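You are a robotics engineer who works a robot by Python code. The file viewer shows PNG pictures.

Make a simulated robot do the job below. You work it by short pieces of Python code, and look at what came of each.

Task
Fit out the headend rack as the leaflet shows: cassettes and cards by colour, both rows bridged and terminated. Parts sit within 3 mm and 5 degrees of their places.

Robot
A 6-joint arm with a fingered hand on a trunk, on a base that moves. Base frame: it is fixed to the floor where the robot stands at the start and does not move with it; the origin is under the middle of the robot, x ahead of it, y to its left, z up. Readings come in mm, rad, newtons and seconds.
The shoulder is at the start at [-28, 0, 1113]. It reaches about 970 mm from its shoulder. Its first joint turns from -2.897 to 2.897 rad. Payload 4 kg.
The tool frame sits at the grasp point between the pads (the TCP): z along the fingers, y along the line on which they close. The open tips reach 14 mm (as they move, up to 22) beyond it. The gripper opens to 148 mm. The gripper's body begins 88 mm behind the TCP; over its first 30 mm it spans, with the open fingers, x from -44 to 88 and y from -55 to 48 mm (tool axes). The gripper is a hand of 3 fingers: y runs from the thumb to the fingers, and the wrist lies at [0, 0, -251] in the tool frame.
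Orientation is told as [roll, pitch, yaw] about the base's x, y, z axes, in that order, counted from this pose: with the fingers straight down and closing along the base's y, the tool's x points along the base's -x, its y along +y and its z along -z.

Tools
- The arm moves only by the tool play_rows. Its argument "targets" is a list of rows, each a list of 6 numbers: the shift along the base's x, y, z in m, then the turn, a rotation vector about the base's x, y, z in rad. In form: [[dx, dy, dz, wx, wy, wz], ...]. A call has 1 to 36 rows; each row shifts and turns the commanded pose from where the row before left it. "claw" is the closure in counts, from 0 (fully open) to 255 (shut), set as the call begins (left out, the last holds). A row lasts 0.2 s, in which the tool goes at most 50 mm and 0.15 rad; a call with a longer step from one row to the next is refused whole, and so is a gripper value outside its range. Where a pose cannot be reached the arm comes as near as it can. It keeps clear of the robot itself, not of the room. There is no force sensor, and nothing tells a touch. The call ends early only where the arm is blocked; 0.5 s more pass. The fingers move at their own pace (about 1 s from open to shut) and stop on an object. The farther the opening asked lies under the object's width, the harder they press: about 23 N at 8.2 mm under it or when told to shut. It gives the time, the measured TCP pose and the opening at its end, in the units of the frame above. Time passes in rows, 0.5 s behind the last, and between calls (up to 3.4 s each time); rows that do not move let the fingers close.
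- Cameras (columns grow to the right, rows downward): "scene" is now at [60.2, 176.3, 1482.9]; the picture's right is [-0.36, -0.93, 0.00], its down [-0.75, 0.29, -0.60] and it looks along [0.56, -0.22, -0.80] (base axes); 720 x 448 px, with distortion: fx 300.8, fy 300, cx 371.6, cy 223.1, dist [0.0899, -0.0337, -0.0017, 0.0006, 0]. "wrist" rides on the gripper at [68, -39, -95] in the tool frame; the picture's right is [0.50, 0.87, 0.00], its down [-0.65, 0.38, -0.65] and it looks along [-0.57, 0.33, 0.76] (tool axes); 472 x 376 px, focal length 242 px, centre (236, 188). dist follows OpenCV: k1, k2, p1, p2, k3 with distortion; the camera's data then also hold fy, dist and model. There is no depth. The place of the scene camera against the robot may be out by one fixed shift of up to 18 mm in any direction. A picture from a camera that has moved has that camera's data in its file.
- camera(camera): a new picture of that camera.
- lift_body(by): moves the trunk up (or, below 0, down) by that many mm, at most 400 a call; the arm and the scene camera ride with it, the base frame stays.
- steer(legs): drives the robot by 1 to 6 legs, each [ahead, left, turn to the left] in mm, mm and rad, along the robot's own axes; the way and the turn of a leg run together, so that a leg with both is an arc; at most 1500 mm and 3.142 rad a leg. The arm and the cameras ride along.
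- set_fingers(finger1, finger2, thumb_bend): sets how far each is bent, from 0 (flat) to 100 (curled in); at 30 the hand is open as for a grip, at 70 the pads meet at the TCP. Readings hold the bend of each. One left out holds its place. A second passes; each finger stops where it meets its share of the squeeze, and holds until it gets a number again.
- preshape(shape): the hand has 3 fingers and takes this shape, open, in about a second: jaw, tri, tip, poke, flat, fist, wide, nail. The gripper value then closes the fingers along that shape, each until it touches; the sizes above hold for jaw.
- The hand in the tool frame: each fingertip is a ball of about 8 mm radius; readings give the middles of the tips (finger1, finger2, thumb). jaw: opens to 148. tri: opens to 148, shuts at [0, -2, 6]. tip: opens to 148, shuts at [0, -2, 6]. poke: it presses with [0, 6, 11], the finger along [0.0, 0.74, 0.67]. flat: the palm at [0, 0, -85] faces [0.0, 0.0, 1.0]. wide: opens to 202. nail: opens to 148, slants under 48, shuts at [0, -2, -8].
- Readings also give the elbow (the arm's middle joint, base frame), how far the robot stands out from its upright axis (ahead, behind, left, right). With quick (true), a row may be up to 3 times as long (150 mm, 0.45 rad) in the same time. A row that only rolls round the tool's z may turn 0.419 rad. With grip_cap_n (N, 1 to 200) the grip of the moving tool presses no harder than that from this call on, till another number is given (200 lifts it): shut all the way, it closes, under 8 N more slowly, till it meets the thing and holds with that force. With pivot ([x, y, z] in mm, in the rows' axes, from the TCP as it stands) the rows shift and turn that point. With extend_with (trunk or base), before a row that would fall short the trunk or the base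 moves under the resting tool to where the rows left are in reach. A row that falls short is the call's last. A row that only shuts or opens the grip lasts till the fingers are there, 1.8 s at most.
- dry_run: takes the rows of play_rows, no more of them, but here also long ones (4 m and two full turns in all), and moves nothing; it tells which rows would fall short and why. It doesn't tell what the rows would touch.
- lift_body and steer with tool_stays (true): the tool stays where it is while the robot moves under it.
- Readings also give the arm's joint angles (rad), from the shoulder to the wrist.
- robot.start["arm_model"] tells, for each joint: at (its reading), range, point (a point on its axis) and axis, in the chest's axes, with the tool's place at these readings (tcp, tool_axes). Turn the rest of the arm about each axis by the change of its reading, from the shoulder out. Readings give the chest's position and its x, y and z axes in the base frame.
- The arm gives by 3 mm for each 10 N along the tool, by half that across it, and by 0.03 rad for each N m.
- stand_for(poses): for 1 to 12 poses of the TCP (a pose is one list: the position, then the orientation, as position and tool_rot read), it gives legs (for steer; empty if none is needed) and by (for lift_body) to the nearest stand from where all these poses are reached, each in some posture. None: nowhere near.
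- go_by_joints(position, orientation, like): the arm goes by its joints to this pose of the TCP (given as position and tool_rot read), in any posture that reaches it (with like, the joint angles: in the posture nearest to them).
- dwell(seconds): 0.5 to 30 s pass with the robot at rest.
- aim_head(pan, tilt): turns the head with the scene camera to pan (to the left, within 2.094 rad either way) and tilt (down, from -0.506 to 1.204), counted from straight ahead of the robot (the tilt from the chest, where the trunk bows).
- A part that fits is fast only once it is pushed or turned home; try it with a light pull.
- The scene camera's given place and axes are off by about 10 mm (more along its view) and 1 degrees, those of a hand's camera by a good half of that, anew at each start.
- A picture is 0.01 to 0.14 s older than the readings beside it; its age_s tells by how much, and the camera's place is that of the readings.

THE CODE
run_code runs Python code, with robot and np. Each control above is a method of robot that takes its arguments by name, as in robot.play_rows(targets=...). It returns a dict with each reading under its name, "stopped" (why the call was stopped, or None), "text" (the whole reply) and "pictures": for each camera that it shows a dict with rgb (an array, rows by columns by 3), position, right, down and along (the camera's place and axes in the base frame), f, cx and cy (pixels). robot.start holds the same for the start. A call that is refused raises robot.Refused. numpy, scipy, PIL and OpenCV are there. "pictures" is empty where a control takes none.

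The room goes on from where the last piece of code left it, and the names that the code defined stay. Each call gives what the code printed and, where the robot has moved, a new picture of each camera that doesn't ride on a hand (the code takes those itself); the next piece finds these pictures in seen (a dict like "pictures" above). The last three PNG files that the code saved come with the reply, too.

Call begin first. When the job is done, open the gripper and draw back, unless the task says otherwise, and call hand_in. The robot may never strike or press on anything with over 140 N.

Request:
begin()

```text
The code runs in /workdir/runs/start0.
time_s: 0.0
position: [235.3, -342.9, 1072.2]
tool_rot: [0.0, 0.0, 0.001]
width: 148.0
shape: jaw
bend: [30.0, 30.0, 30.0]
fingertips: [[71.1, 41.3, 5.6], [-70.5, 40.6, 6.3], [-0.2, -81.8, 6.6]]
joint angles: [0.981, 0.136, 0.0, 1.897, 0.14, 1.033, -2.618]
elbow: [72.0, -71.8, 1467.2]
trunk travel left (down, up): [-264.0, 53.0]
robot x, y, heading: [-3.9, -1.5, -0.001]
stands out: [319.0, 285.0, 353.0, 435.0]
chest position: [-56.9, -0.3, 1118.0]
chest axes: [[0.9897, 0.0, -0.143], [0.0, 1.0, 0.0], [0.143, 0.0, 0.9897]]
head pan, tilt: [-0.368, 0.932]
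at 0 s; pictures: scene
```

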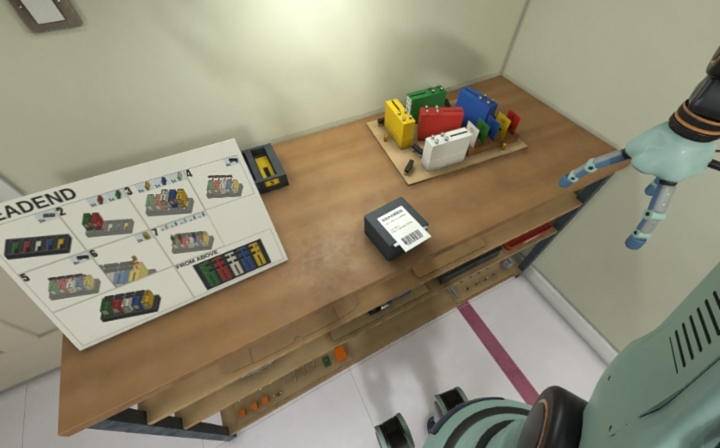

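```python
import json
for k,v in robot.start.items():
    if k not in ('pictures','text'): print(k, v)
p=robot.start['pictures']['scene']
print({k:v for k,v in p.items() if k!='rgb'})
from PIL import Image
im=Image.fromarray(p['rgb']); im.resize((2160,1344),Image.LANCZOS).save('a.png')
print([m for m in dir(robot) if not m.startswith('_')])
```

```text
stopped None
time_s 0.0
position [235.3, -342.9, 1072.2]
tool_rot [0.0, 0.0, 0.001]
width 148.0
shape jaw
bend [30.0, 30.0, 30.0]
fingertips [[71.1, 41.3, 5.6], [-70.5, 40.6, 6.3], [-0.2, -81.8, 6.6]]
joint angles [0.981, 0.136, 0.0, 1.897, 0.14, 1.033, -2.618]
elbow [72.0, -71.8, 1467.2]
trunk travel left (down, up) [-264.0, 53.0]
robot x, y, heading [-3.9, -1.5, -0.001]
stands out [319.0, 285.0, 353.0, 435.0]
chest position [-56.9, -0.3, 1118.0]
chest axes [[0.9897, 0.0, -0.143], [0.0, 1.0, 0.0], [0.143, 0.0, 0.9897]]
head pan, tilt [-0.368, 0.932]
arm_model {'at': [0.98053, 0.13561, 0.0, 1.89682, 0.13945, 1.03271, -2.61852], 'range': [[-2.86234, 2.86234], [-1.46608, 2.05949], [0.0, 0.0], [0.03491, 2.56563], [-2.86234, 2.86234], [-2.00713, 2.00713], [-3.00197, 3.00197]], 'point': [[30.0, 0.0, -167.5], [30.0, 0.0, 0.0], [38.5, -12.6, 111.3], [79.2, -73.4, 365.8], [143.7, -169.7, 350.6], [260.8, -344.5, 245.9], [270.9, -344.5, 176.6]], 'axis': [[0.0, 0.0, -1.0], [0.8308, 0.5566, 0.0], [0.0, 0.0, 0.0], [0.8308, 0.5566, 0.0], [0.4983, -0.7438, -0.4454], [0.8572, 0.4997, 0.1245], [0.1438, -0.0001, -0.9896]], 'slides': [False, False, False, False, False, False, False], 'tcp': [296.8, -344.5, -2.2], 'tool_axes': [[-0.9896, -0.0002, -0.1438], [-0.0002, 1.0, -0.0001], [0.1438, -0.0001, -0.9896]]}
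{'position': array([  60.2,  176.3, 1482.9]), 'right': array([-0.3608, -0.9326,  0.    ]), 'down': array([-0.7488,  0.2897, -0.5961]), 'along': array([ 0.556 , -0.2151, -0.8029]), 'f': 300.8, 'cx': 371.6, 'cy': 223.1, 'fy': 300.0, 'dist': array([ 0.0899, -0.0337, -0.0017,  0.0006,  0.    ]), 'model': 'radial', 'age_s': 0.024}
['Refused', 'start']
at 0 s; pictures: none, as the robot has not moved
```

View /workdir/runs/start0/a.png

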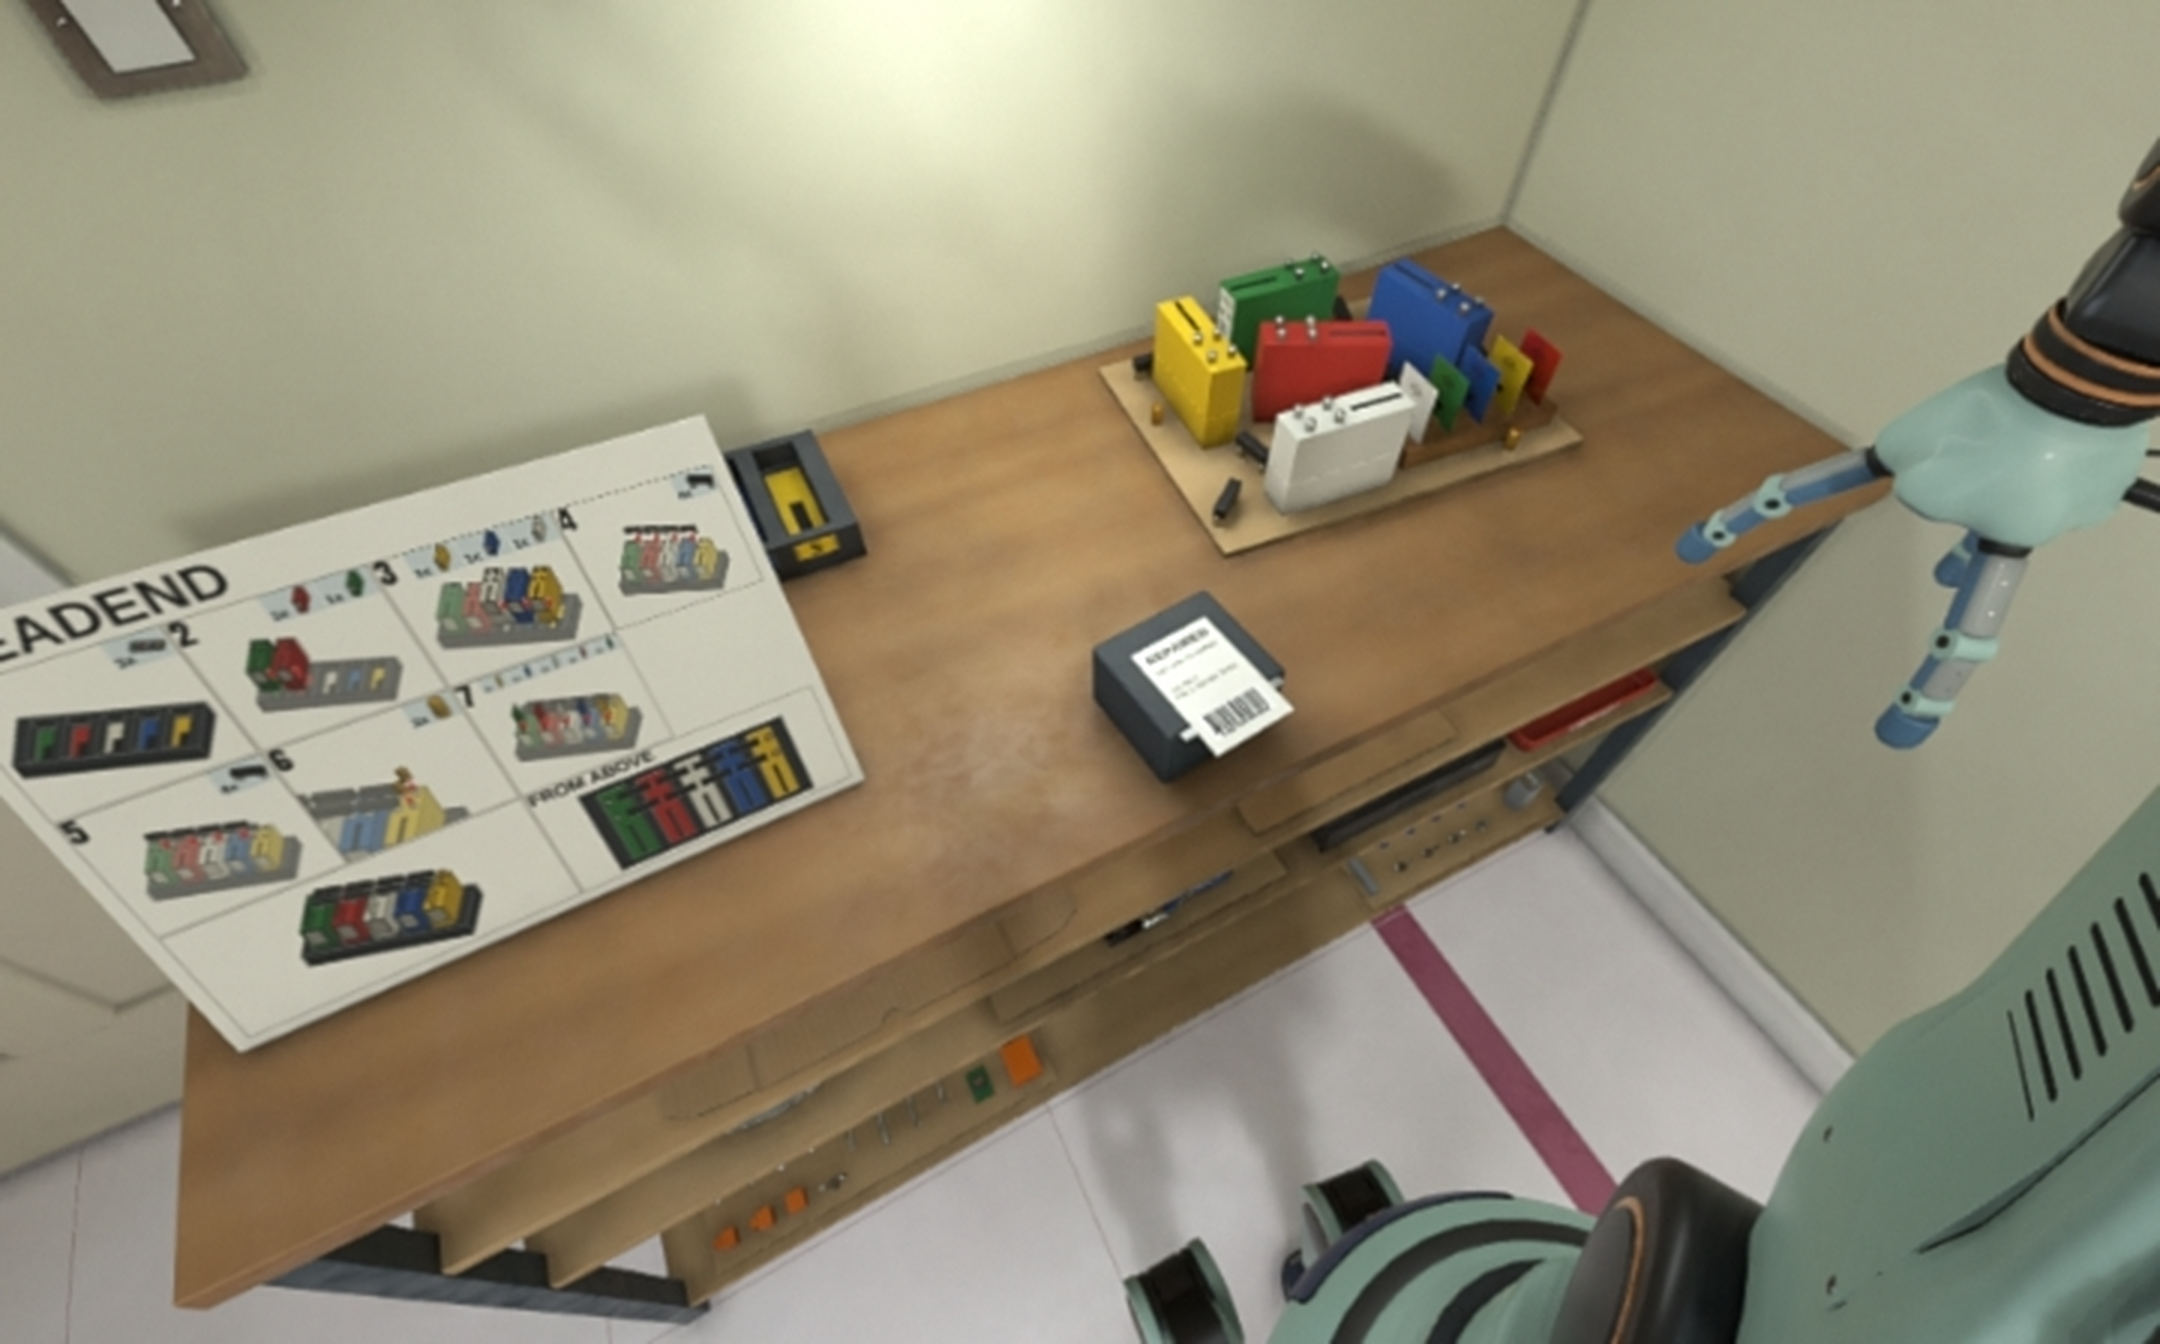

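```python
import time, cv2, os
from scipy.spatial.transform import Rotation as Rot
np.set_printoptions(precision=3,suppress=True,linewidth=160)
def ray(p,u,v):
    if 'dist' in p and p.get('dist') is not None:
        K=np.array([[p['f'],0,p['cx']],[0,p.get('fy',p['f']),p['cy']],[0,0,1.]])
        x,y=cv2.undistortPoints(np.array([[[u,v]]],float),K,np.array(p['dist'],float))[0,0]
    else:
        x=(u-p['cx'])/p['f']; y=(v-p['cy'])/p['f']
    d=x*np.array(p['right'])+y*np.array(p['down'])+np.array(p['along'])
    return np.array(p['position'],float),d/np.linalg.norm(d)
def onz(p,u,v,z):
    o,d=ray(p,u,v); return o+d*(z-o[2])/d[2]
def proj(p,X):
    X=np.atleast_2d(np.array(X,float))-np.array(p['position'])
    c=np.stack([X@np.array(p['right']),X@np.array(p['down']),X@np.array(p['along'])],1)
    if p.get('dist') is not None:
        K=np.array([[p['f'],0,p['cx']],[0,p.get('fy',p['f']),p['cy']],[0,0,1.]])
        return cv2.projectPoints(c,np.zeros(3),np.zeros(3),K,np.array(p['dist'],float))[0][:,0]
    return np.stack([p['cx']+p['f']*c[:,0]/c[:,2],p['cy']+p['f']*c[:,1]/c[:,2]],1)
def tri(obs):
    A=np.zeros((3,3));b=np.zeros(3)
    for p,u,v in obs:
        o,d=ray(p,u,v);M=np.eye(3)-np.outer(d,d);A+=M;b+=M@o
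    X=np.linalg.solve(A,b)
    return X,[np.round(proj(p,X)[0]-[u,v],1) for p,u,v in obs]
def save(p,name,s=3,box=None):
    im=Image.fromarray(p['rgb'])
    if box: im=im.crop(box)
    im.resize((int(im.width*s),int(im.height*s)),Image.BICUBIC).save(name)
S0=robot.start['pictures']['scene']
r=robot.camera(camera='wrist'); print(r['text'])
w=r['pictures']['wrist']; print({k:v for k,v in w.items() if k!='rgb'})
save(w,'w.png',2)
```

```text
taken
{'position': array([ 167.7, -384.1, 1167. ]), 'right': array([-0.501,  0.866,  0.002]), 'down': array([0.655, 0.377, 0.655]), 'along': array([ 0.566,  0.329, -0.756]), 'f': 242.2, 'cx': 236.0, 'cy': 188.0, 'age_s': 0.033}
at 0 s; pictures: w.png
```

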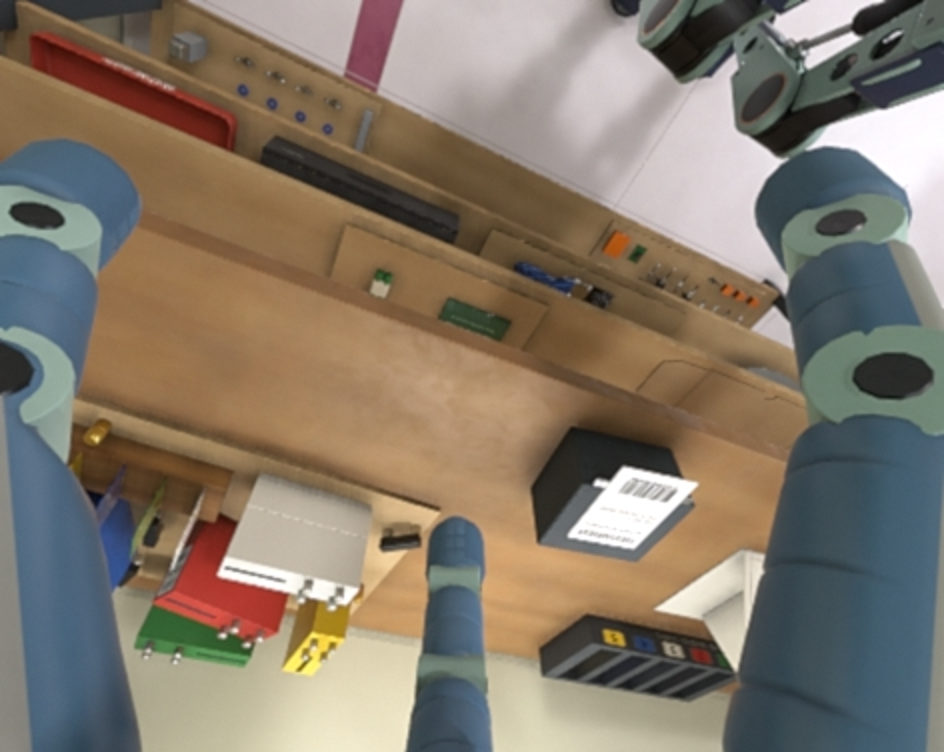

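```python
W0=w
print(tri([(S0,1227/3,552/3),(W0,220,255.5)]))
print('label corner',tri([(S0,1293/3,708/3),(W0,625/2,466/2)]))
print('label corner',tri([(S0,1218/3,757/3),(W0,697/2,483/2)]))
print('rack',tri([(S0,865/3,553/3),(W0,587/2,615/2)]))
print('leaflet corner',tri([(S0,863/3,777/3),(W0,750/2,551/2)]))
print('leaflet corner top',tri([(S0,703/3,415/3),(W0,657/2,609/2)]))
```

```text
(array([ 619.6  , -161.479,  826.823]), [array([ 0.1, -2.5]), array([ 1.8, -2.6])])
label corner (array([386.788, -99.146, 896.625]), [array([-0.4, -2.3]), array([ 1.7, -2.6])])
label corner (array([370.335, -26.149, 895.852]), [array([-0.7, -3.4]), array([ 2.5, -3.6])])
rack (array([755.501, 176.535, 825.199]), [array([ 0. , -3.8]), array([ 1.9, -3.2])])
leaflet corner (array([491.545, 233.453, 831.336]), [array([-0.4, -3. ]), array([ 1.6, -2.3])])
leaflet corner top (array([764.032, 278.82 , 890.138]), [array([10.8, 32.7]), array([-5.6, 28.9])])
at 0 s; pictures: none, as the robot has not moved
```

```python
P={}
for n,(pan,tilt) in dict(l=(0.5,0.65),ll=(1.4,0.6),rr=(-1.4,0.6)).items():
    r=robot.aim_head(pan=pan,tilt=tilt); 
    r=robot.camera(camera='scene'); P[n]=r['pictures']['scene']; save(P[n],n+'.png',2)
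r=robot.aim_head(pan=0,tilt=0.7); print(r['text'])
```

```text
time_s: 8.0
position: [235.3, -342.9, 1072.2]
tool_rot: [0.0, 0.0, 0.001]
width: 148.0
shape: jaw
bend: [30.0, 30.0, 30.0]
fingertips: [[71.1, 41.3, 5.6], [-70.5, 40.6, 6.3], [-0.2, -81.8, 6.6]]
joint angles: [0.981, 0.136, 0.0, 1.897, 0.14, 1.033, -2.618]
elbow: [72.0, -71.8, 1467.2]
trunk travel left (down, up): [-264.0, 53.0]
robot x, y, heading: [-3.9, -1.5, -0.001]
stands out: [319.0, 285.0, 335.0, 435.0]
chest position: [-56.9, -0.3, 1118.0]
chest axes: [[0.9897, 0.0, -0.143], [0.0, 1.0, 0.0], [0.143, 0.0, 0.9897]]
head pan, tilt: [0.0, 0.7]
at 8 s; pictures: scene, l.png, ll.png, rr.png
```

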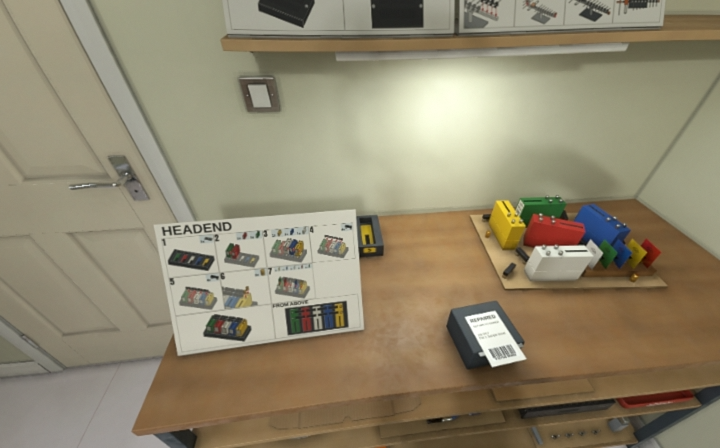

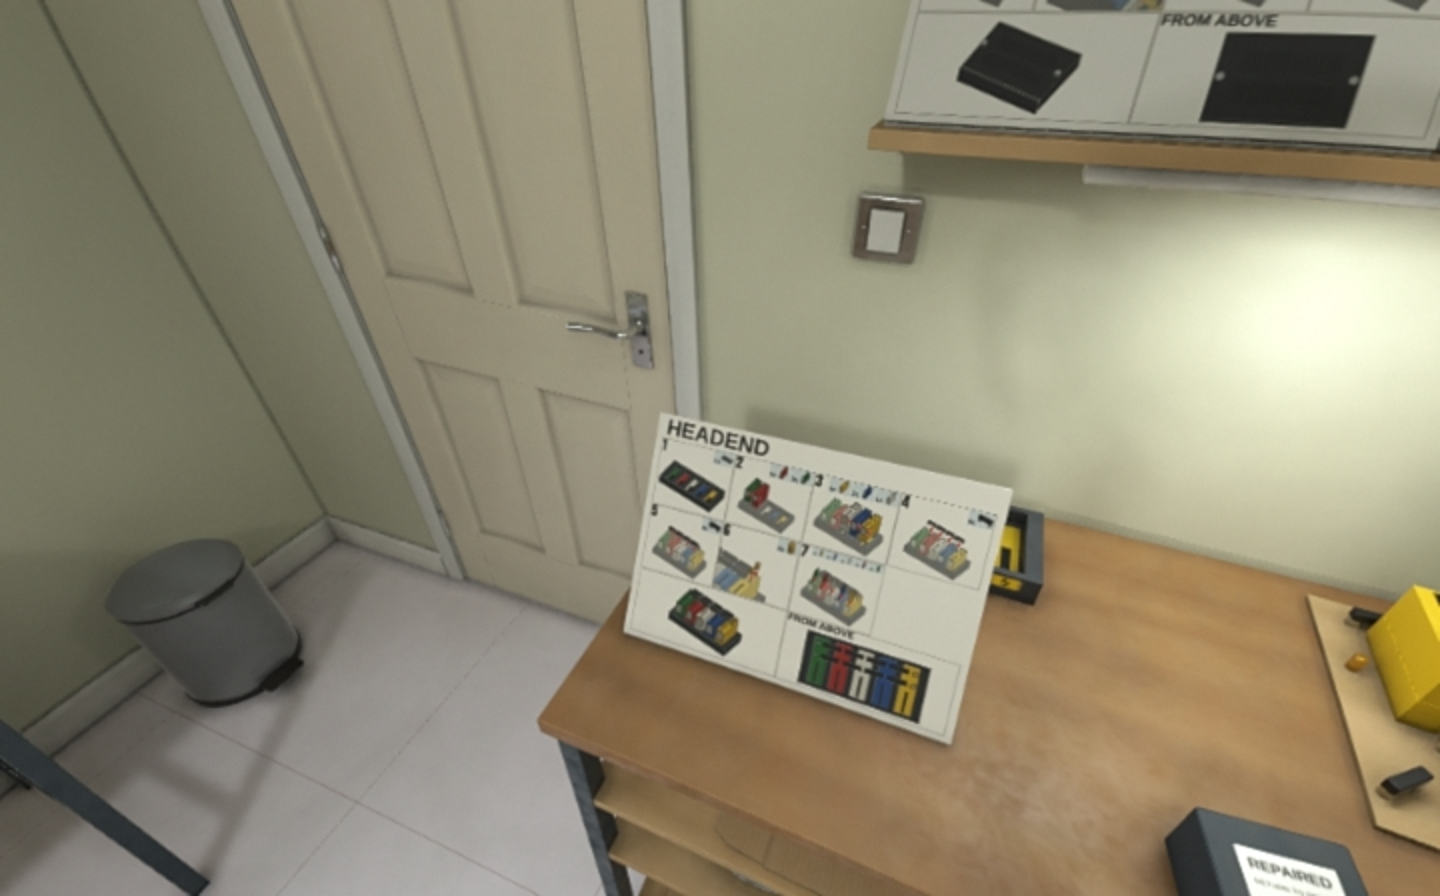

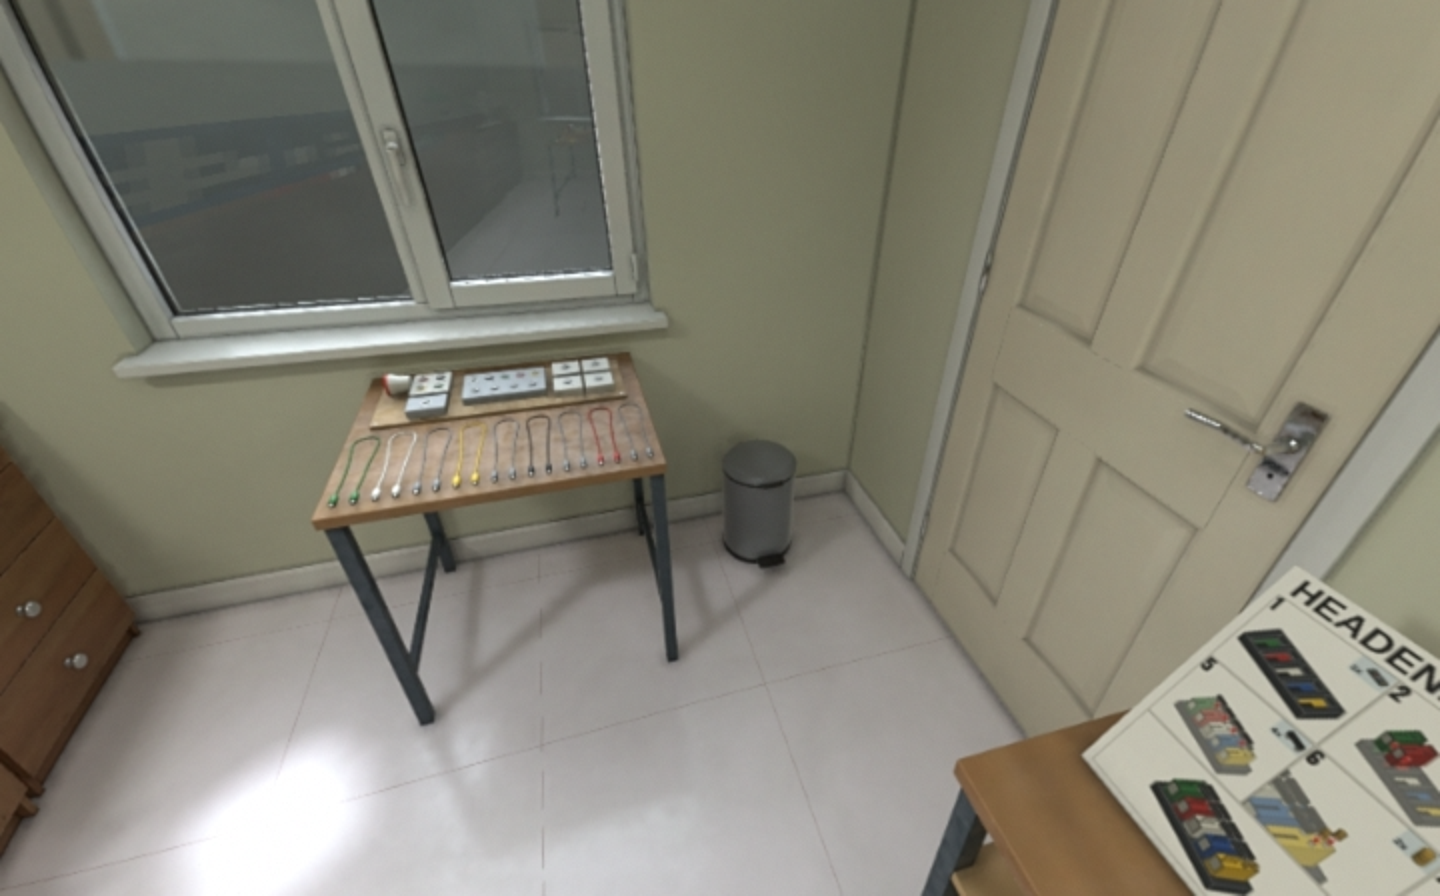

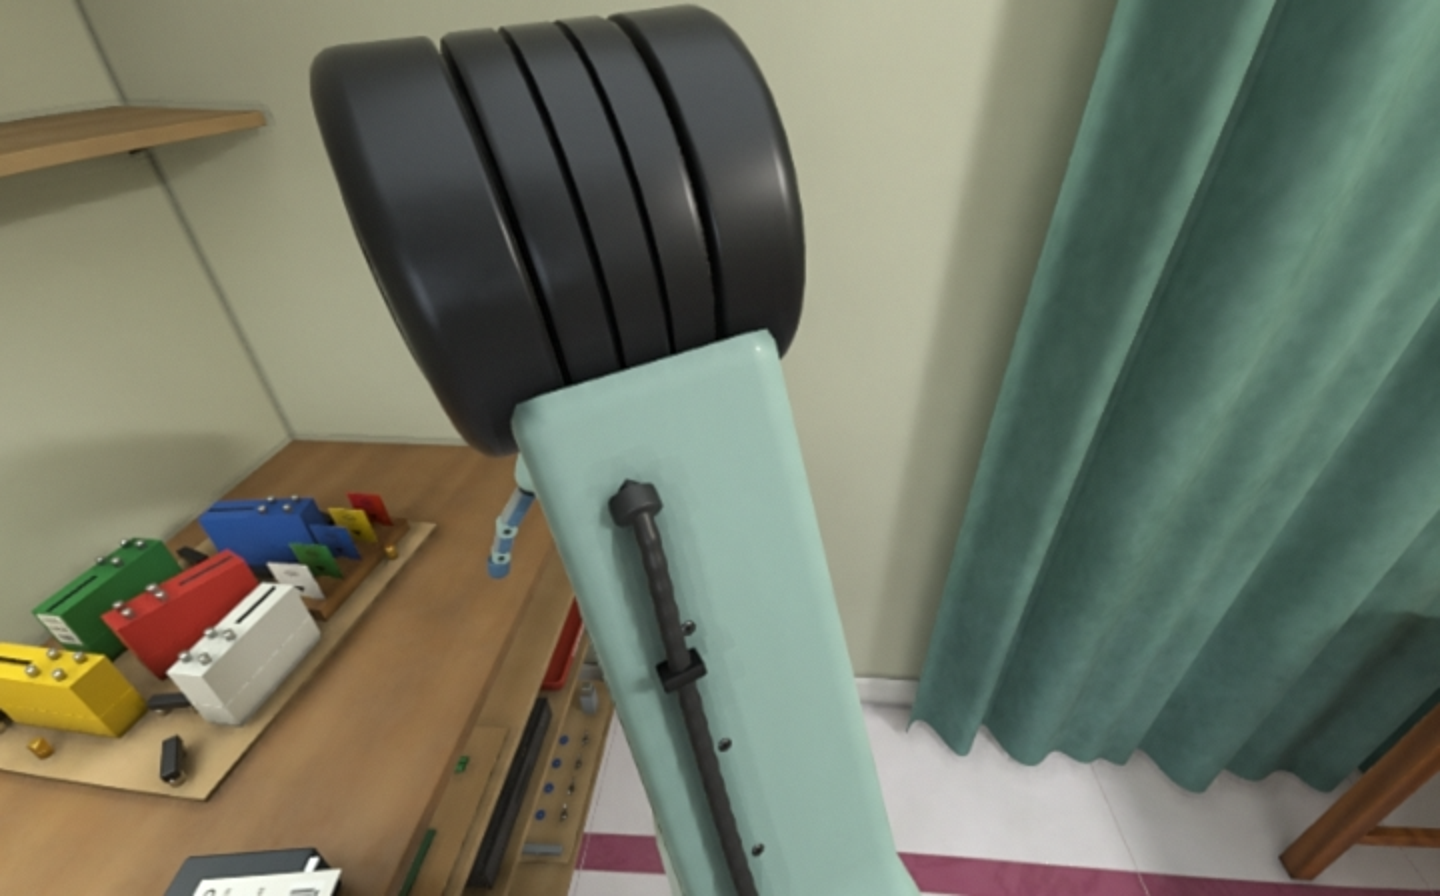

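```python
S1=seen['scene']; save(S1,'a.png',2.5)
print({k:v for k,v in S1.items() if k!='rgb'})
for n,uv in dict(leafBR=(363,330),leafBL=(178,355),frontL=(133,431),frontR=(719,369),backR=(635,198),back=(400,213),trayFL=(503,289),trayFR=(667,286),trayBL=(471,215),rackFR=(384,256)).items():
    print(n,onz(S1,*uv,820))
for n,uv in dict(TR=(355,209),TL=(153,223)).items():
    for z in (950,1000,1050): print(n,onz(S1,*uv,z))
o,d=ray(S1,222,49)
for x in (650,700,750,800): print('shelf',o+d*(x-o[0])/d[0])
o,d=ray(S1,245,51)
print(o+d*(900-o[0])/d[0])
```

```text
{'position': array([  83.4,  210. , 1506.7]), 'right': array([ 0., -1.,  0.]), 'down': array([-0.644,  0.   , -0.765]), 'along': array([ 0.765,  0.   , -0.644]), 'f': 300.8, 'cx': 371.6, 'cy': 223.1, 'fy': 300.0, 'dist': array([ 0.09 , -0.034, -0.002,  0.001,  0.   ]), 'model': 'radial', 'age_s': 0.031}
leafBR [487.316 231.331 820.   ]
leafBL [431.972 649.829 820.   ]
frontL [286.877 660.648 820.   ]
frontR [ 405.88  -540.368  820.   ]
backR [1043.157 -772.693  820.   ]
back [957.341 105.245 820.   ]
trayFL [ 614.655 -153.794  820.   ]
trayFR [ 631.345 -591.972  820.   ]
trayBL [ 944.774 -150.306  820.   ]
rackFR [738.76  171.145 820.   ]
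TR [811.673 260.507 950.   ]
TR [ 746.263  255.971 1000.   ]
TR [ 680.853  251.434 1050.   ]
TL [744.232 816.788 950.   ]
TL [ 684.879  762.289 1000.   ]
TL [ 625.527  707.79  1050.   ]
shelf [ 650.     451.254 1396.973]
shelf [ 700.     472.544 1387.29 ]
shelf [ 750.     493.833 1377.607]
shelf [ 800.     515.123 1367.924]
[ 900.     506.048 1345.77 ]
at 8 s; pictures: a.png
```

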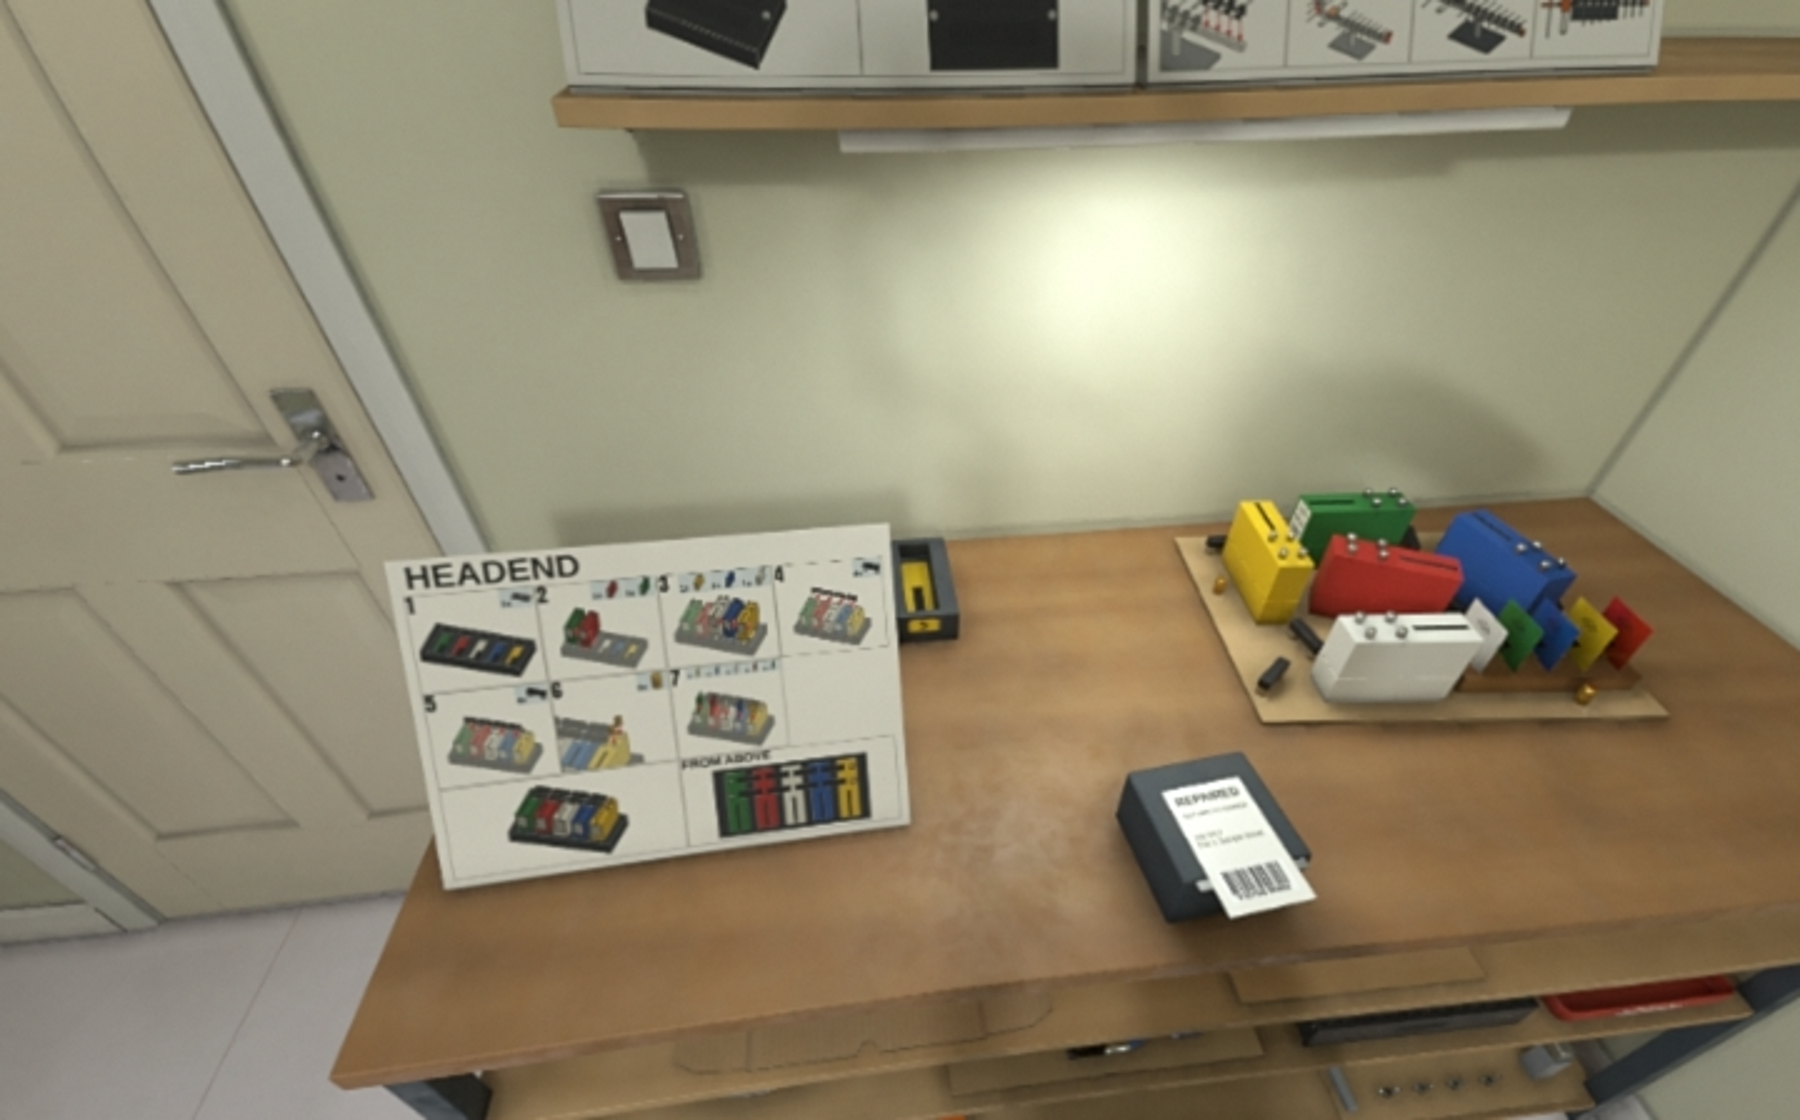

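```python
for pose in ([810,350,930,0,0,0],[810,350,1050,0,0,0],[850,-300,850,0,0,0],[650,-300,850,0,0,0],[810,350,930,0,0,1.57],[810,350,930,0,0,-1.57]):
    r=robot.stand_for(poses=[pose]); print(pose,r['text'])
r=robot.dry_run(targets=[[0.575,0.69,-0.14,0,0,0]]); print(r)
```

```text
[810, 350, 930, 0, 0, 0] legs: [[600.0, 975.0, 0.0]]
by: 0.0
[810, 350, 1050, 0, 0, 0] legs: [[600.0, 975.0, 0.0], [0.0, 0.0, 0.262]]
by: 0.0
[850, -300, 850, 0, 0, 0] legs: None
by: None
[650, -300, 850, 0, 0, 0] legs: [[75.0, -225.0, 0.0]]
by: 0.0
[810, 350, 930, 0, 0, 1.57] legs: [[600.0, 975.0, 0.0]]
by: 0.0
[810, 350, 930, 0, 0, -1.57] legs: [[600.0, 975.0, 0.0]]
by: 0.0
{'stopped': None, 'text': 'would fall short: row 1 (row 1: the arm is stretched; short by 228.0 mm and 0.0 rad; no clear posture reaches the last pose from here; it does with the base 300.0 mm ahead and 0.0 to the left; with extend_with the robot looks for a place from which the rows are in reach)\nfingertips at the last pose, as now bent (base frame): [[740.0, 386.0, 927.0], [882.0, 387.0, 927.0], [811.0, 263.0, 927.0]]', 'would fall short': 'row 1 (row 1: the arm is stretched; short by 228.0 mm and 0.0 rad; no clear posture reaches the last pose from here; it does with the base 300.0 mm ahead and 0.0 to the left; with extend_with the robot looks for a place from which the rows are in reach)', 'fingertips at the last pose, as now bent (base frame)': [[740.0, 386.0, 927.0], [882.0, 387.0, 927.0], [811.0, 263.0, 927.0]], 'pictures': {}}
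at 8 s; pictures: scene
```

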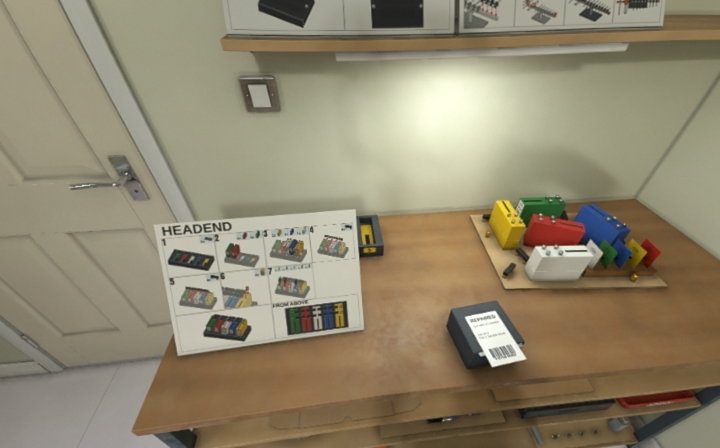

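```python
def st(r,keys=('stopped','position','tool_rot','width','joint angles','elbow','chest position','chest axes','stands out','robot x, y, heading','trunk travel left (down, up)')):
    for k in keys:
        if k in r: print(' ',k,r[k])
r=robot.aim_head(pan=-0.5,tilt=1.2)
r=robot.lift_body(by=-80); st(r)
```

```text
stopped None
  position [235.8, -344.8, 992.8]
  tool_rot [0.002, 0.004, -0.001]
  width 148.0
  joint angles [0.979, 0.127, 0.0, 1.871, 0.176, 1.049, -2.632]
  elbow [75.5, -72.3, 1385.2]
  chest position [-66.7, 0.7, 1039.6]
  chest axes [[0.9828, 0.0, -0.1847], [0.0, 1.0, 0.0], [0.1847, 0.0, 0.9828]]
  stands out [319.0, 311.0, 345.0, 436.0]
  robot x, y, heading [-3.9, -1.5, -0.001]
  trunk travel left (down, up) [-184.0, 133.0]
at 11 s; pictures: scene
```

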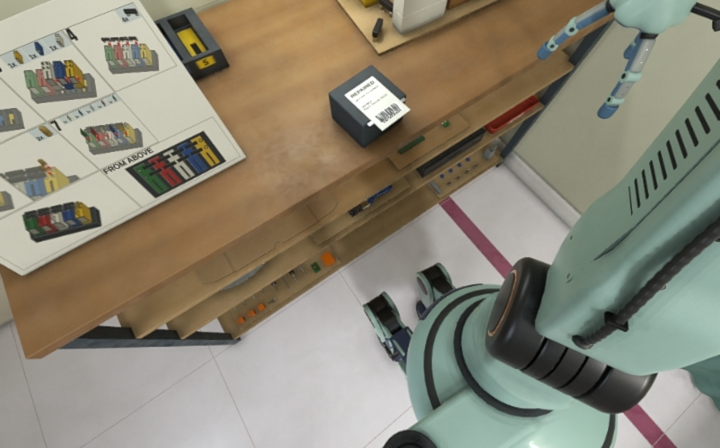

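```python
R0=np.diag([-1.,1,-1])
def rpy2R(rpy): return Rot.from_euler('xyz',rpy).as_matrix()@R0
def R2rpy(R): return Rot.from_matrix(R@R0).as_euler('xyz')
def rv(w): return Rot.from_rotvec(np.array(w,float)).as_matrix()
def logR(R): return Rot.from_matrix(R).as_rotvec()
def unit(v): v=np.array(v,float); return v/np.linalg.norm(v)
AM=robot.start['arm_model']
q0=np.array(AM['at']);QR=np.array(AM['range']);AP=np.array(AM['point']);AA=np.array(AM['axis'])
TA=np.array(AM['tool_axes']).T
u_,_,v_=np.linalg.svd(TA);TA=u_@v_
IDX=[0,1,3,4,5,6]
def fk(q,cp,CR):
    R=np.eye(3);t=np.zeros(3);pts=[];axs=[]
    for i in IDX:
        a=unit(AA[i]);pts.append(R@AP[i]+t);axs.append(R@a)
        Ri=rv(a*(q[i]-q0[i])); t=t+R@(AP[i]-Ri@AP[i]); R=R@Ri
    p=R@np.array(AM['tcp'])+t
    return CR@p+cp,CR@R@TA,np.array(pts)@CR.T+cp,np.array(axs)@CR.T
def ik(p,R,q,cp,CR,it=80):
    q=np.array(q,float).copy()
    for k in range(it):
        pp,RR,pts,axs=fk(q,cp,CR)
        e=np.r_[p-pp,250*logR(R@RR.T)]
        if np.linalg.norm(e)<0.05: break
        J=np.array([np.r_[np.cross(a,pp-o),250*a] for o,a in zip(pts,axs)]).T
        dq=np.linalg.solve(J.T@J+25*np.eye(6),J.T@e)
        dq*=min(1,0.3/np.abs(dq).max())
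        q[IDX]+=dq; q=np.clip(q,QR[:,0],QR[:,1])
    return q,np.linalg.norm(e)
L={}
def upd(r):
    global L
    if 'position' in r: L=r
    if r.get('stopped'): print('STOPPED:',r['stopped'])
    return r
def cur(): return np.array(L['position'],float),rpy2R(L['tool_rot'])
def chest(): return np.array(L['chest position'],float),np.array(L['chest axes']).T
upd(robot.lift_body(by=80)); st(L)
pp,RR,pts,axs=fk(L['joint angles'],*chest()); print(pp,R2rpy(RR));print(pts);print(axs)
print(L.keys())
```

```text
stopped None
  position [234.6, -344.7, 1072.7]
  tool_rot [-0.002, -0.006, 0.0]
  width 148.0
  joint angles [0.983, 0.131, 0.0, 1.894, 0.143, 1.037, -2.621]
  elbow [74.4, -73.1, 1463.4]
  chest position [-58.7, -0.2, 1113.2]
  chest axes [[0.9895, 0.0, -0.1445], [0.0, 1.0, -0.0001], [0.1445, 0.0001, 0.9895]]
  stands out [318.0, 288.0, 345.0, 435.0]
  robot x, y, heading [-4.0, -1.5, -0.001]
  trunk travel left (down, up) [-264.0, 53.0]
[ 234.952 -344.908 1071.161] [-0.001 -0.004 -0.001]
[[ -53.219   -0.217  943.124]
 [ -29.015   -0.2   1108.865]
 [  71.479  -72.281 1464.283]
 [ 133.055 -168.832 1440.81 ]
 [ 234.019 -344.574 1321.856]
 [ 234.323 -344.667 1251.825]]
[[-0.144 -0.    -0.99 ]
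 [ 0.823  0.555 -0.12 ]
 [ 0.823  0.555 -0.12 ]
 [ 0.43  -0.748 -0.506]
 [ 0.868  0.497  0.003]
 [ 0.004 -0.001 -1.   ]]
dict_keys(['stopped', 'text', 'time_s', 'position', 'tool_rot', 'width', 'shape', 'bend', 'fingertips', 'joint angles', 'elbow', 'trunk travel left (down, up)', 'robot x, y, heading', 'stands out', 'chest position', 'chest axes', 'head pan, tilt', 'pictures'])
at 12 s; pictures: scene
```

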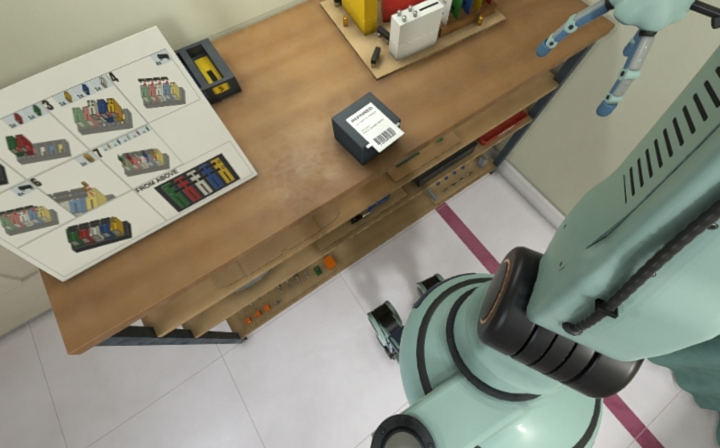

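```python
CAMP=np.array([68,-39,-95.])
def rows_to(p0,Ra,p1,Rb,step=40,astep=0.12):
    dp=np.array(p1,float)-p0; w=logR(Rb@Ra.T)
    n=int(max(1,np.ceil(np.linalg.norm(dp)/step),np.ceil(np.linalg.norm(w)/astep)))
    return [list(np.r_[dp/n/1000,w/n]) for _ in range(n)]
def check_path(p1,R1,n=10,verbose=True):
    p0,Ra=cur(); q=np.array(L['joint angles']); w=logR(R1@Ra.T); ok=True
    for s in np.linspace(0,1,n+1)[1:]:
        q,e=ik(p0+(np.array(p1)-p0)*s,rv(w*s)@Ra,q,*chest())
        if e>2: ok=False
    pts=fk(q,*chest())[2]
    if verbose: print('ok',ok,'q',q,'elbow',pts[2].round(),'wrist',pts[4].round())
    return ok
def go(p1,R1=None,step=40,astep=0.12,**kw):
    p0,Ra=cur()
    if R1 is None: R1=Ra
    rows=rows_to(p0,Ra,p1,R1,step,astep)
    for i in range(0,len(rows),36):
        r=upd(robot.play_rows(targets=[[float(x) for x in row] for row in rows[i:i+36]],**kw))
        if r.get('stopped'): break
    p,R=cur()
    print('go err',(p-np.array(p1)).round(1),logR(R@R1.T).round(3),'w',L['width'])
    return r
def shot(name=None,cam='wrist',s=2,rot=False):
    r=robot.camera(camera=cam); p=r['pictures'][cam]
    p=dict(p); p['tcp']=cur(); p['tips']=np.array(L['fingertips'])
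    if name:
        P[name]=p
        im=Image.fromarray(p['rgb'])
        if rot: im=im.rotate(180)
        im.resize((int(im.width*s),int(im.height*s)),Image.BICUBIC).save(name+'.png')
    return p
Rt=rpy2R([0,-0.2,-0.4])
if check_path([330,0,1120],Rt):
    r=go([330,0,1120],Rt); print(r['text'])
```

```text
ok True q [-0.071 -0.28   0.     2.166 -0.125  0.936 -1.036] elbow [ -41.   -5. 1485.] wrist [ 284.   19. 1366.]
go err [ 2.5  4.  -0.6] [0.003 0.006 0.002] w 148.0
time_s: 14.9
position: [332.5, 4.0, 1119.4]
tool_rot: [0.0, -0.193, -0.398]
width: 148.0
shape: jaw
bend: [30.0, 30.0, 30.0]
fingertips: [[71.1, 41.3, 5.6], [-70.5, 40.6, 6.3], [-0.2, -81.8, 6.6]]
joint angles: [-0.075, -0.271, 0.0, 2.157, -0.12, 0.937, -1.037]
elbow: [-38.7, -6.5, 1485.6]
joints allow a turn about the tool's z of: [4.014, -1.92]
trunk travel left (down, up): [-264.0, 53.0]
robot x, y, heading: [-3.9, -1.5, -0.001]
stands out: [425.0, 287.0, 345.0, 260.0]
chest position: [-56.6, -0.5, 1114.9]
chest axes: [[0.9894, 0.0, -0.1456], [0.0, 1.0, 0.0], [0.1456, 0.0, 0.9894]]
head pan, tilt: [-0.501, 1.201]
at 15 s; pictures: scene
```

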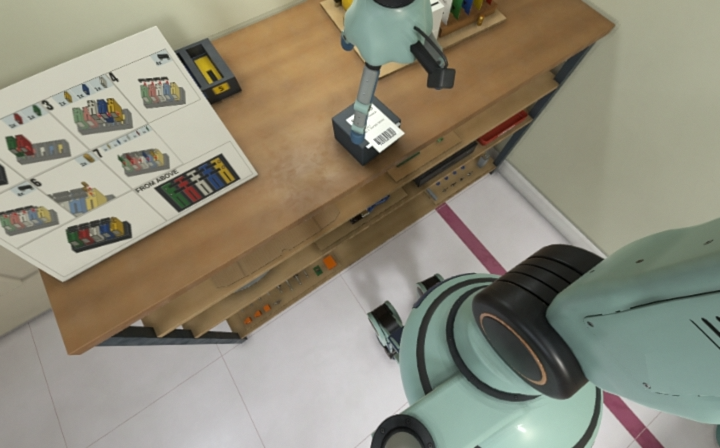

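```python
upd(robot.dwell(seconds=1)); st(L,('position','tool_rot'))
upd(robot.steer(legs=[[-50,330,0.1]])); st(L)
upd(robot.aim_head(pan=-0.15,tilt=0.75))
w=shot('w1',rot=True)
```

```text
position [332.4, 3.9, 1119.4]
  tool_rot [0.0, -0.193, -0.398]
  stopped None
  position [266.2, 360.9, 1119.1]
  tool_rot [0.001, -0.192, -0.302]
  width 148.0
  joint angles [-0.075, -0.271, 0.0, 2.157, -0.12, 0.937, -1.037]
  elbow [-102.7, 320.8, 1485.0]
  chest position [-122.2, 320.7, 1114.7]
  chest axes [[0.9848, 0.0946, -0.1456], [-0.0956, 0.9954, 0.0003], [0.145, 0.0136, 0.9893]]
  stands out [425.0, 287.0, 345.0, 260.0]
  robot x, y, heading [-65.7, 328.3, 0.099]
  trunk travel left (down, up) [-261.0, 56.0]
at 21 s; pictures: scene, w1.png
```

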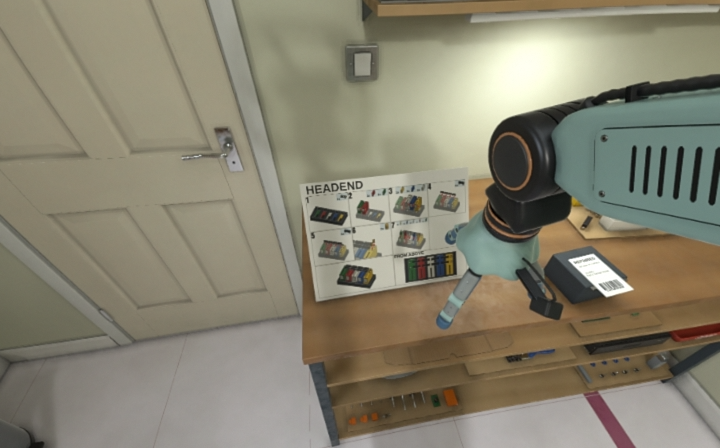

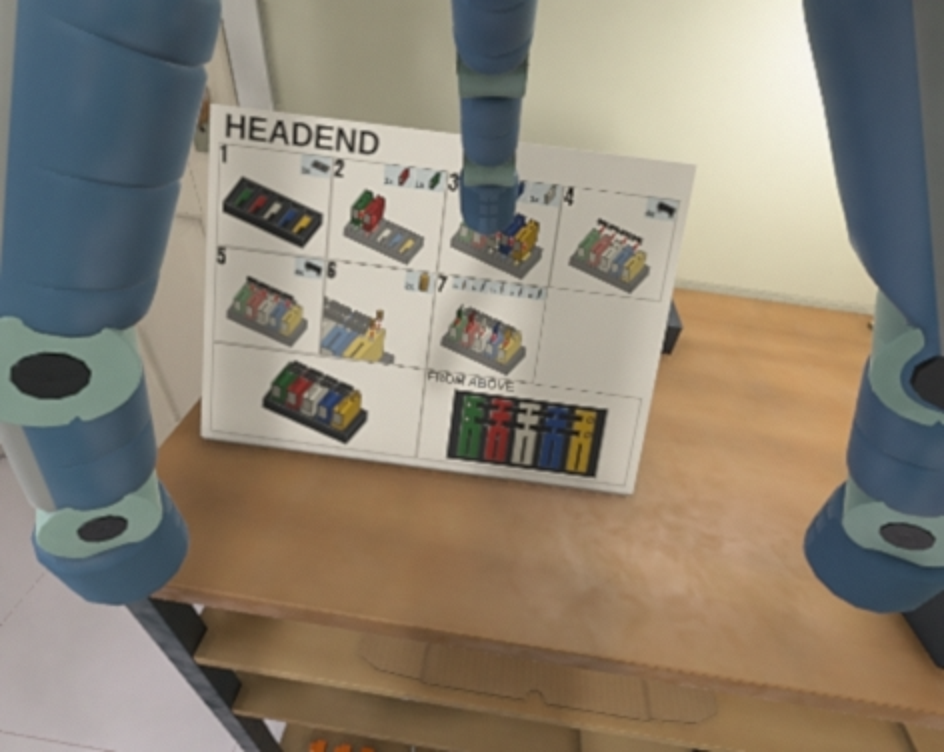

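```python
def rr(X,Y,s=2): return 472-X/s,376-Y/s
LC={}
for n,a,b in (('TL',(211,104),(385,562)),('TR',(696,166),(889,523)),('BR',(633,493),(910,824)),('BL',(202,437),(445,888))):
    X,e=tri([(P['w1'],*rr(*a)),(S1,b[0]/2.5,b[1]/2.5)]); LC[n]=X; print(n,X,e)
S2=seen['scene']
print('shelf',tri([(S1,556/2.5,125/2.5),(S2,377,14)]))
print('lamp',tri([(S1,842/2.5,152/2.5),(S2,471,22)]))
print('switch',tri([(S1,617/2.5,280/2.5),(S2,347,81)]))
```

```text
TL [ 560.122  642.687 1101.319] [array([2.8, 0.7]), array([ 2.5, -0.4])]
TR [ 618.562  246.809 1097.901] [array([-0.6, -0.5]), array([-0.5, -0.3])]
BR [470.026 230.106 857.699] [array([-1. , -2.2]), array([-0.9, -1.5])]
BL [398.349 599.189 890.214] [array([ 4. , -0.2]), array([ 3.4, -1.2])]
shelf (array([ 715.016,  478.754, 1382.987]), [array([-0. , -0.1]), array([0. , 0.1])])
lamp (array([ 751.357,  278.318, 1360.667]), [array([0. , 0.4]), array([ 0. , -0.4])])
switch (array([ 917.898,  548.987, 1198.526]), [array([0.1, 0.2]), array([-0. , -0.2])])
at 21 s; pictures: none, as the robot has not moved
```

```python
w=P['w1']; p,R=w['tcp']
CR_=R.T@np.stack([w['right'],w['down'],w['along']],1); u_,_,v_=np.linalg.svd(CR_); CR_=u_@v_
CAMP=R.T@(w['position']-p); print(CR_,CAMP)
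def lookpose(target,d,dist,downdir):
    d=unit(d); dn=np.array(downdir,float); dn=unit(dn-d*(dn@d)); rt=np.cross(dn,d)
    Rc=np.stack([rt,dn,d],1); R=Rc@CR_.T
    return np.array(target,float)-d*dist-R@CAMP,R
LO=np.array([432,650,820.]); lex=unit([487-432,231-650,0]); lh=np.array([-lex[1],lex[0],0]); a=np.radians(58)
ley=lh*np.cos(a)+np.array([0,0,np.sin(a)]); ln=np.cross(lex,ley); print(ln)
def LP(x,y): return LO+lex*x+ley*y
for i,(x,y) in enumerate([(310,130),(110,130)]):
    p1,R1=lookpose(LP(x,y),-ln,260,ley)
    if check_path(p1,R1):
        go(p1,R1); shot('lf%d'%i,rot=True,s=2.5)
```

```text
[[ 0.501 -0.654 -0.567]
 [ 0.866  0.379  0.327]
 [ 0.001 -0.654  0.756]] [ 65.772 -39.617 -93.61 ]
[-0.841 -0.11   0.53 ]
ok True q [ 0.092  0.208  0.     1.97   0.101  0.524 -1.251] elbow [  70.  329. 1449.] wrist [ 349.  328. 1241.]
go err [-1.4 -1.6 -1.5] [-0.003  0.001 -0.   ] w 148.0
ok True q [-0.373  0.261  0.     1.897 -0.271  0.578 -0.511] elbow [  74.  389. 1441.] wrist [ 323.  526. 1241.]
go err [1.4 1.1 0.3] [ 0.001 -0.002 -0.003] w 148.0
at 24 s; pictures: scene, lf0.png, lf1.png
```

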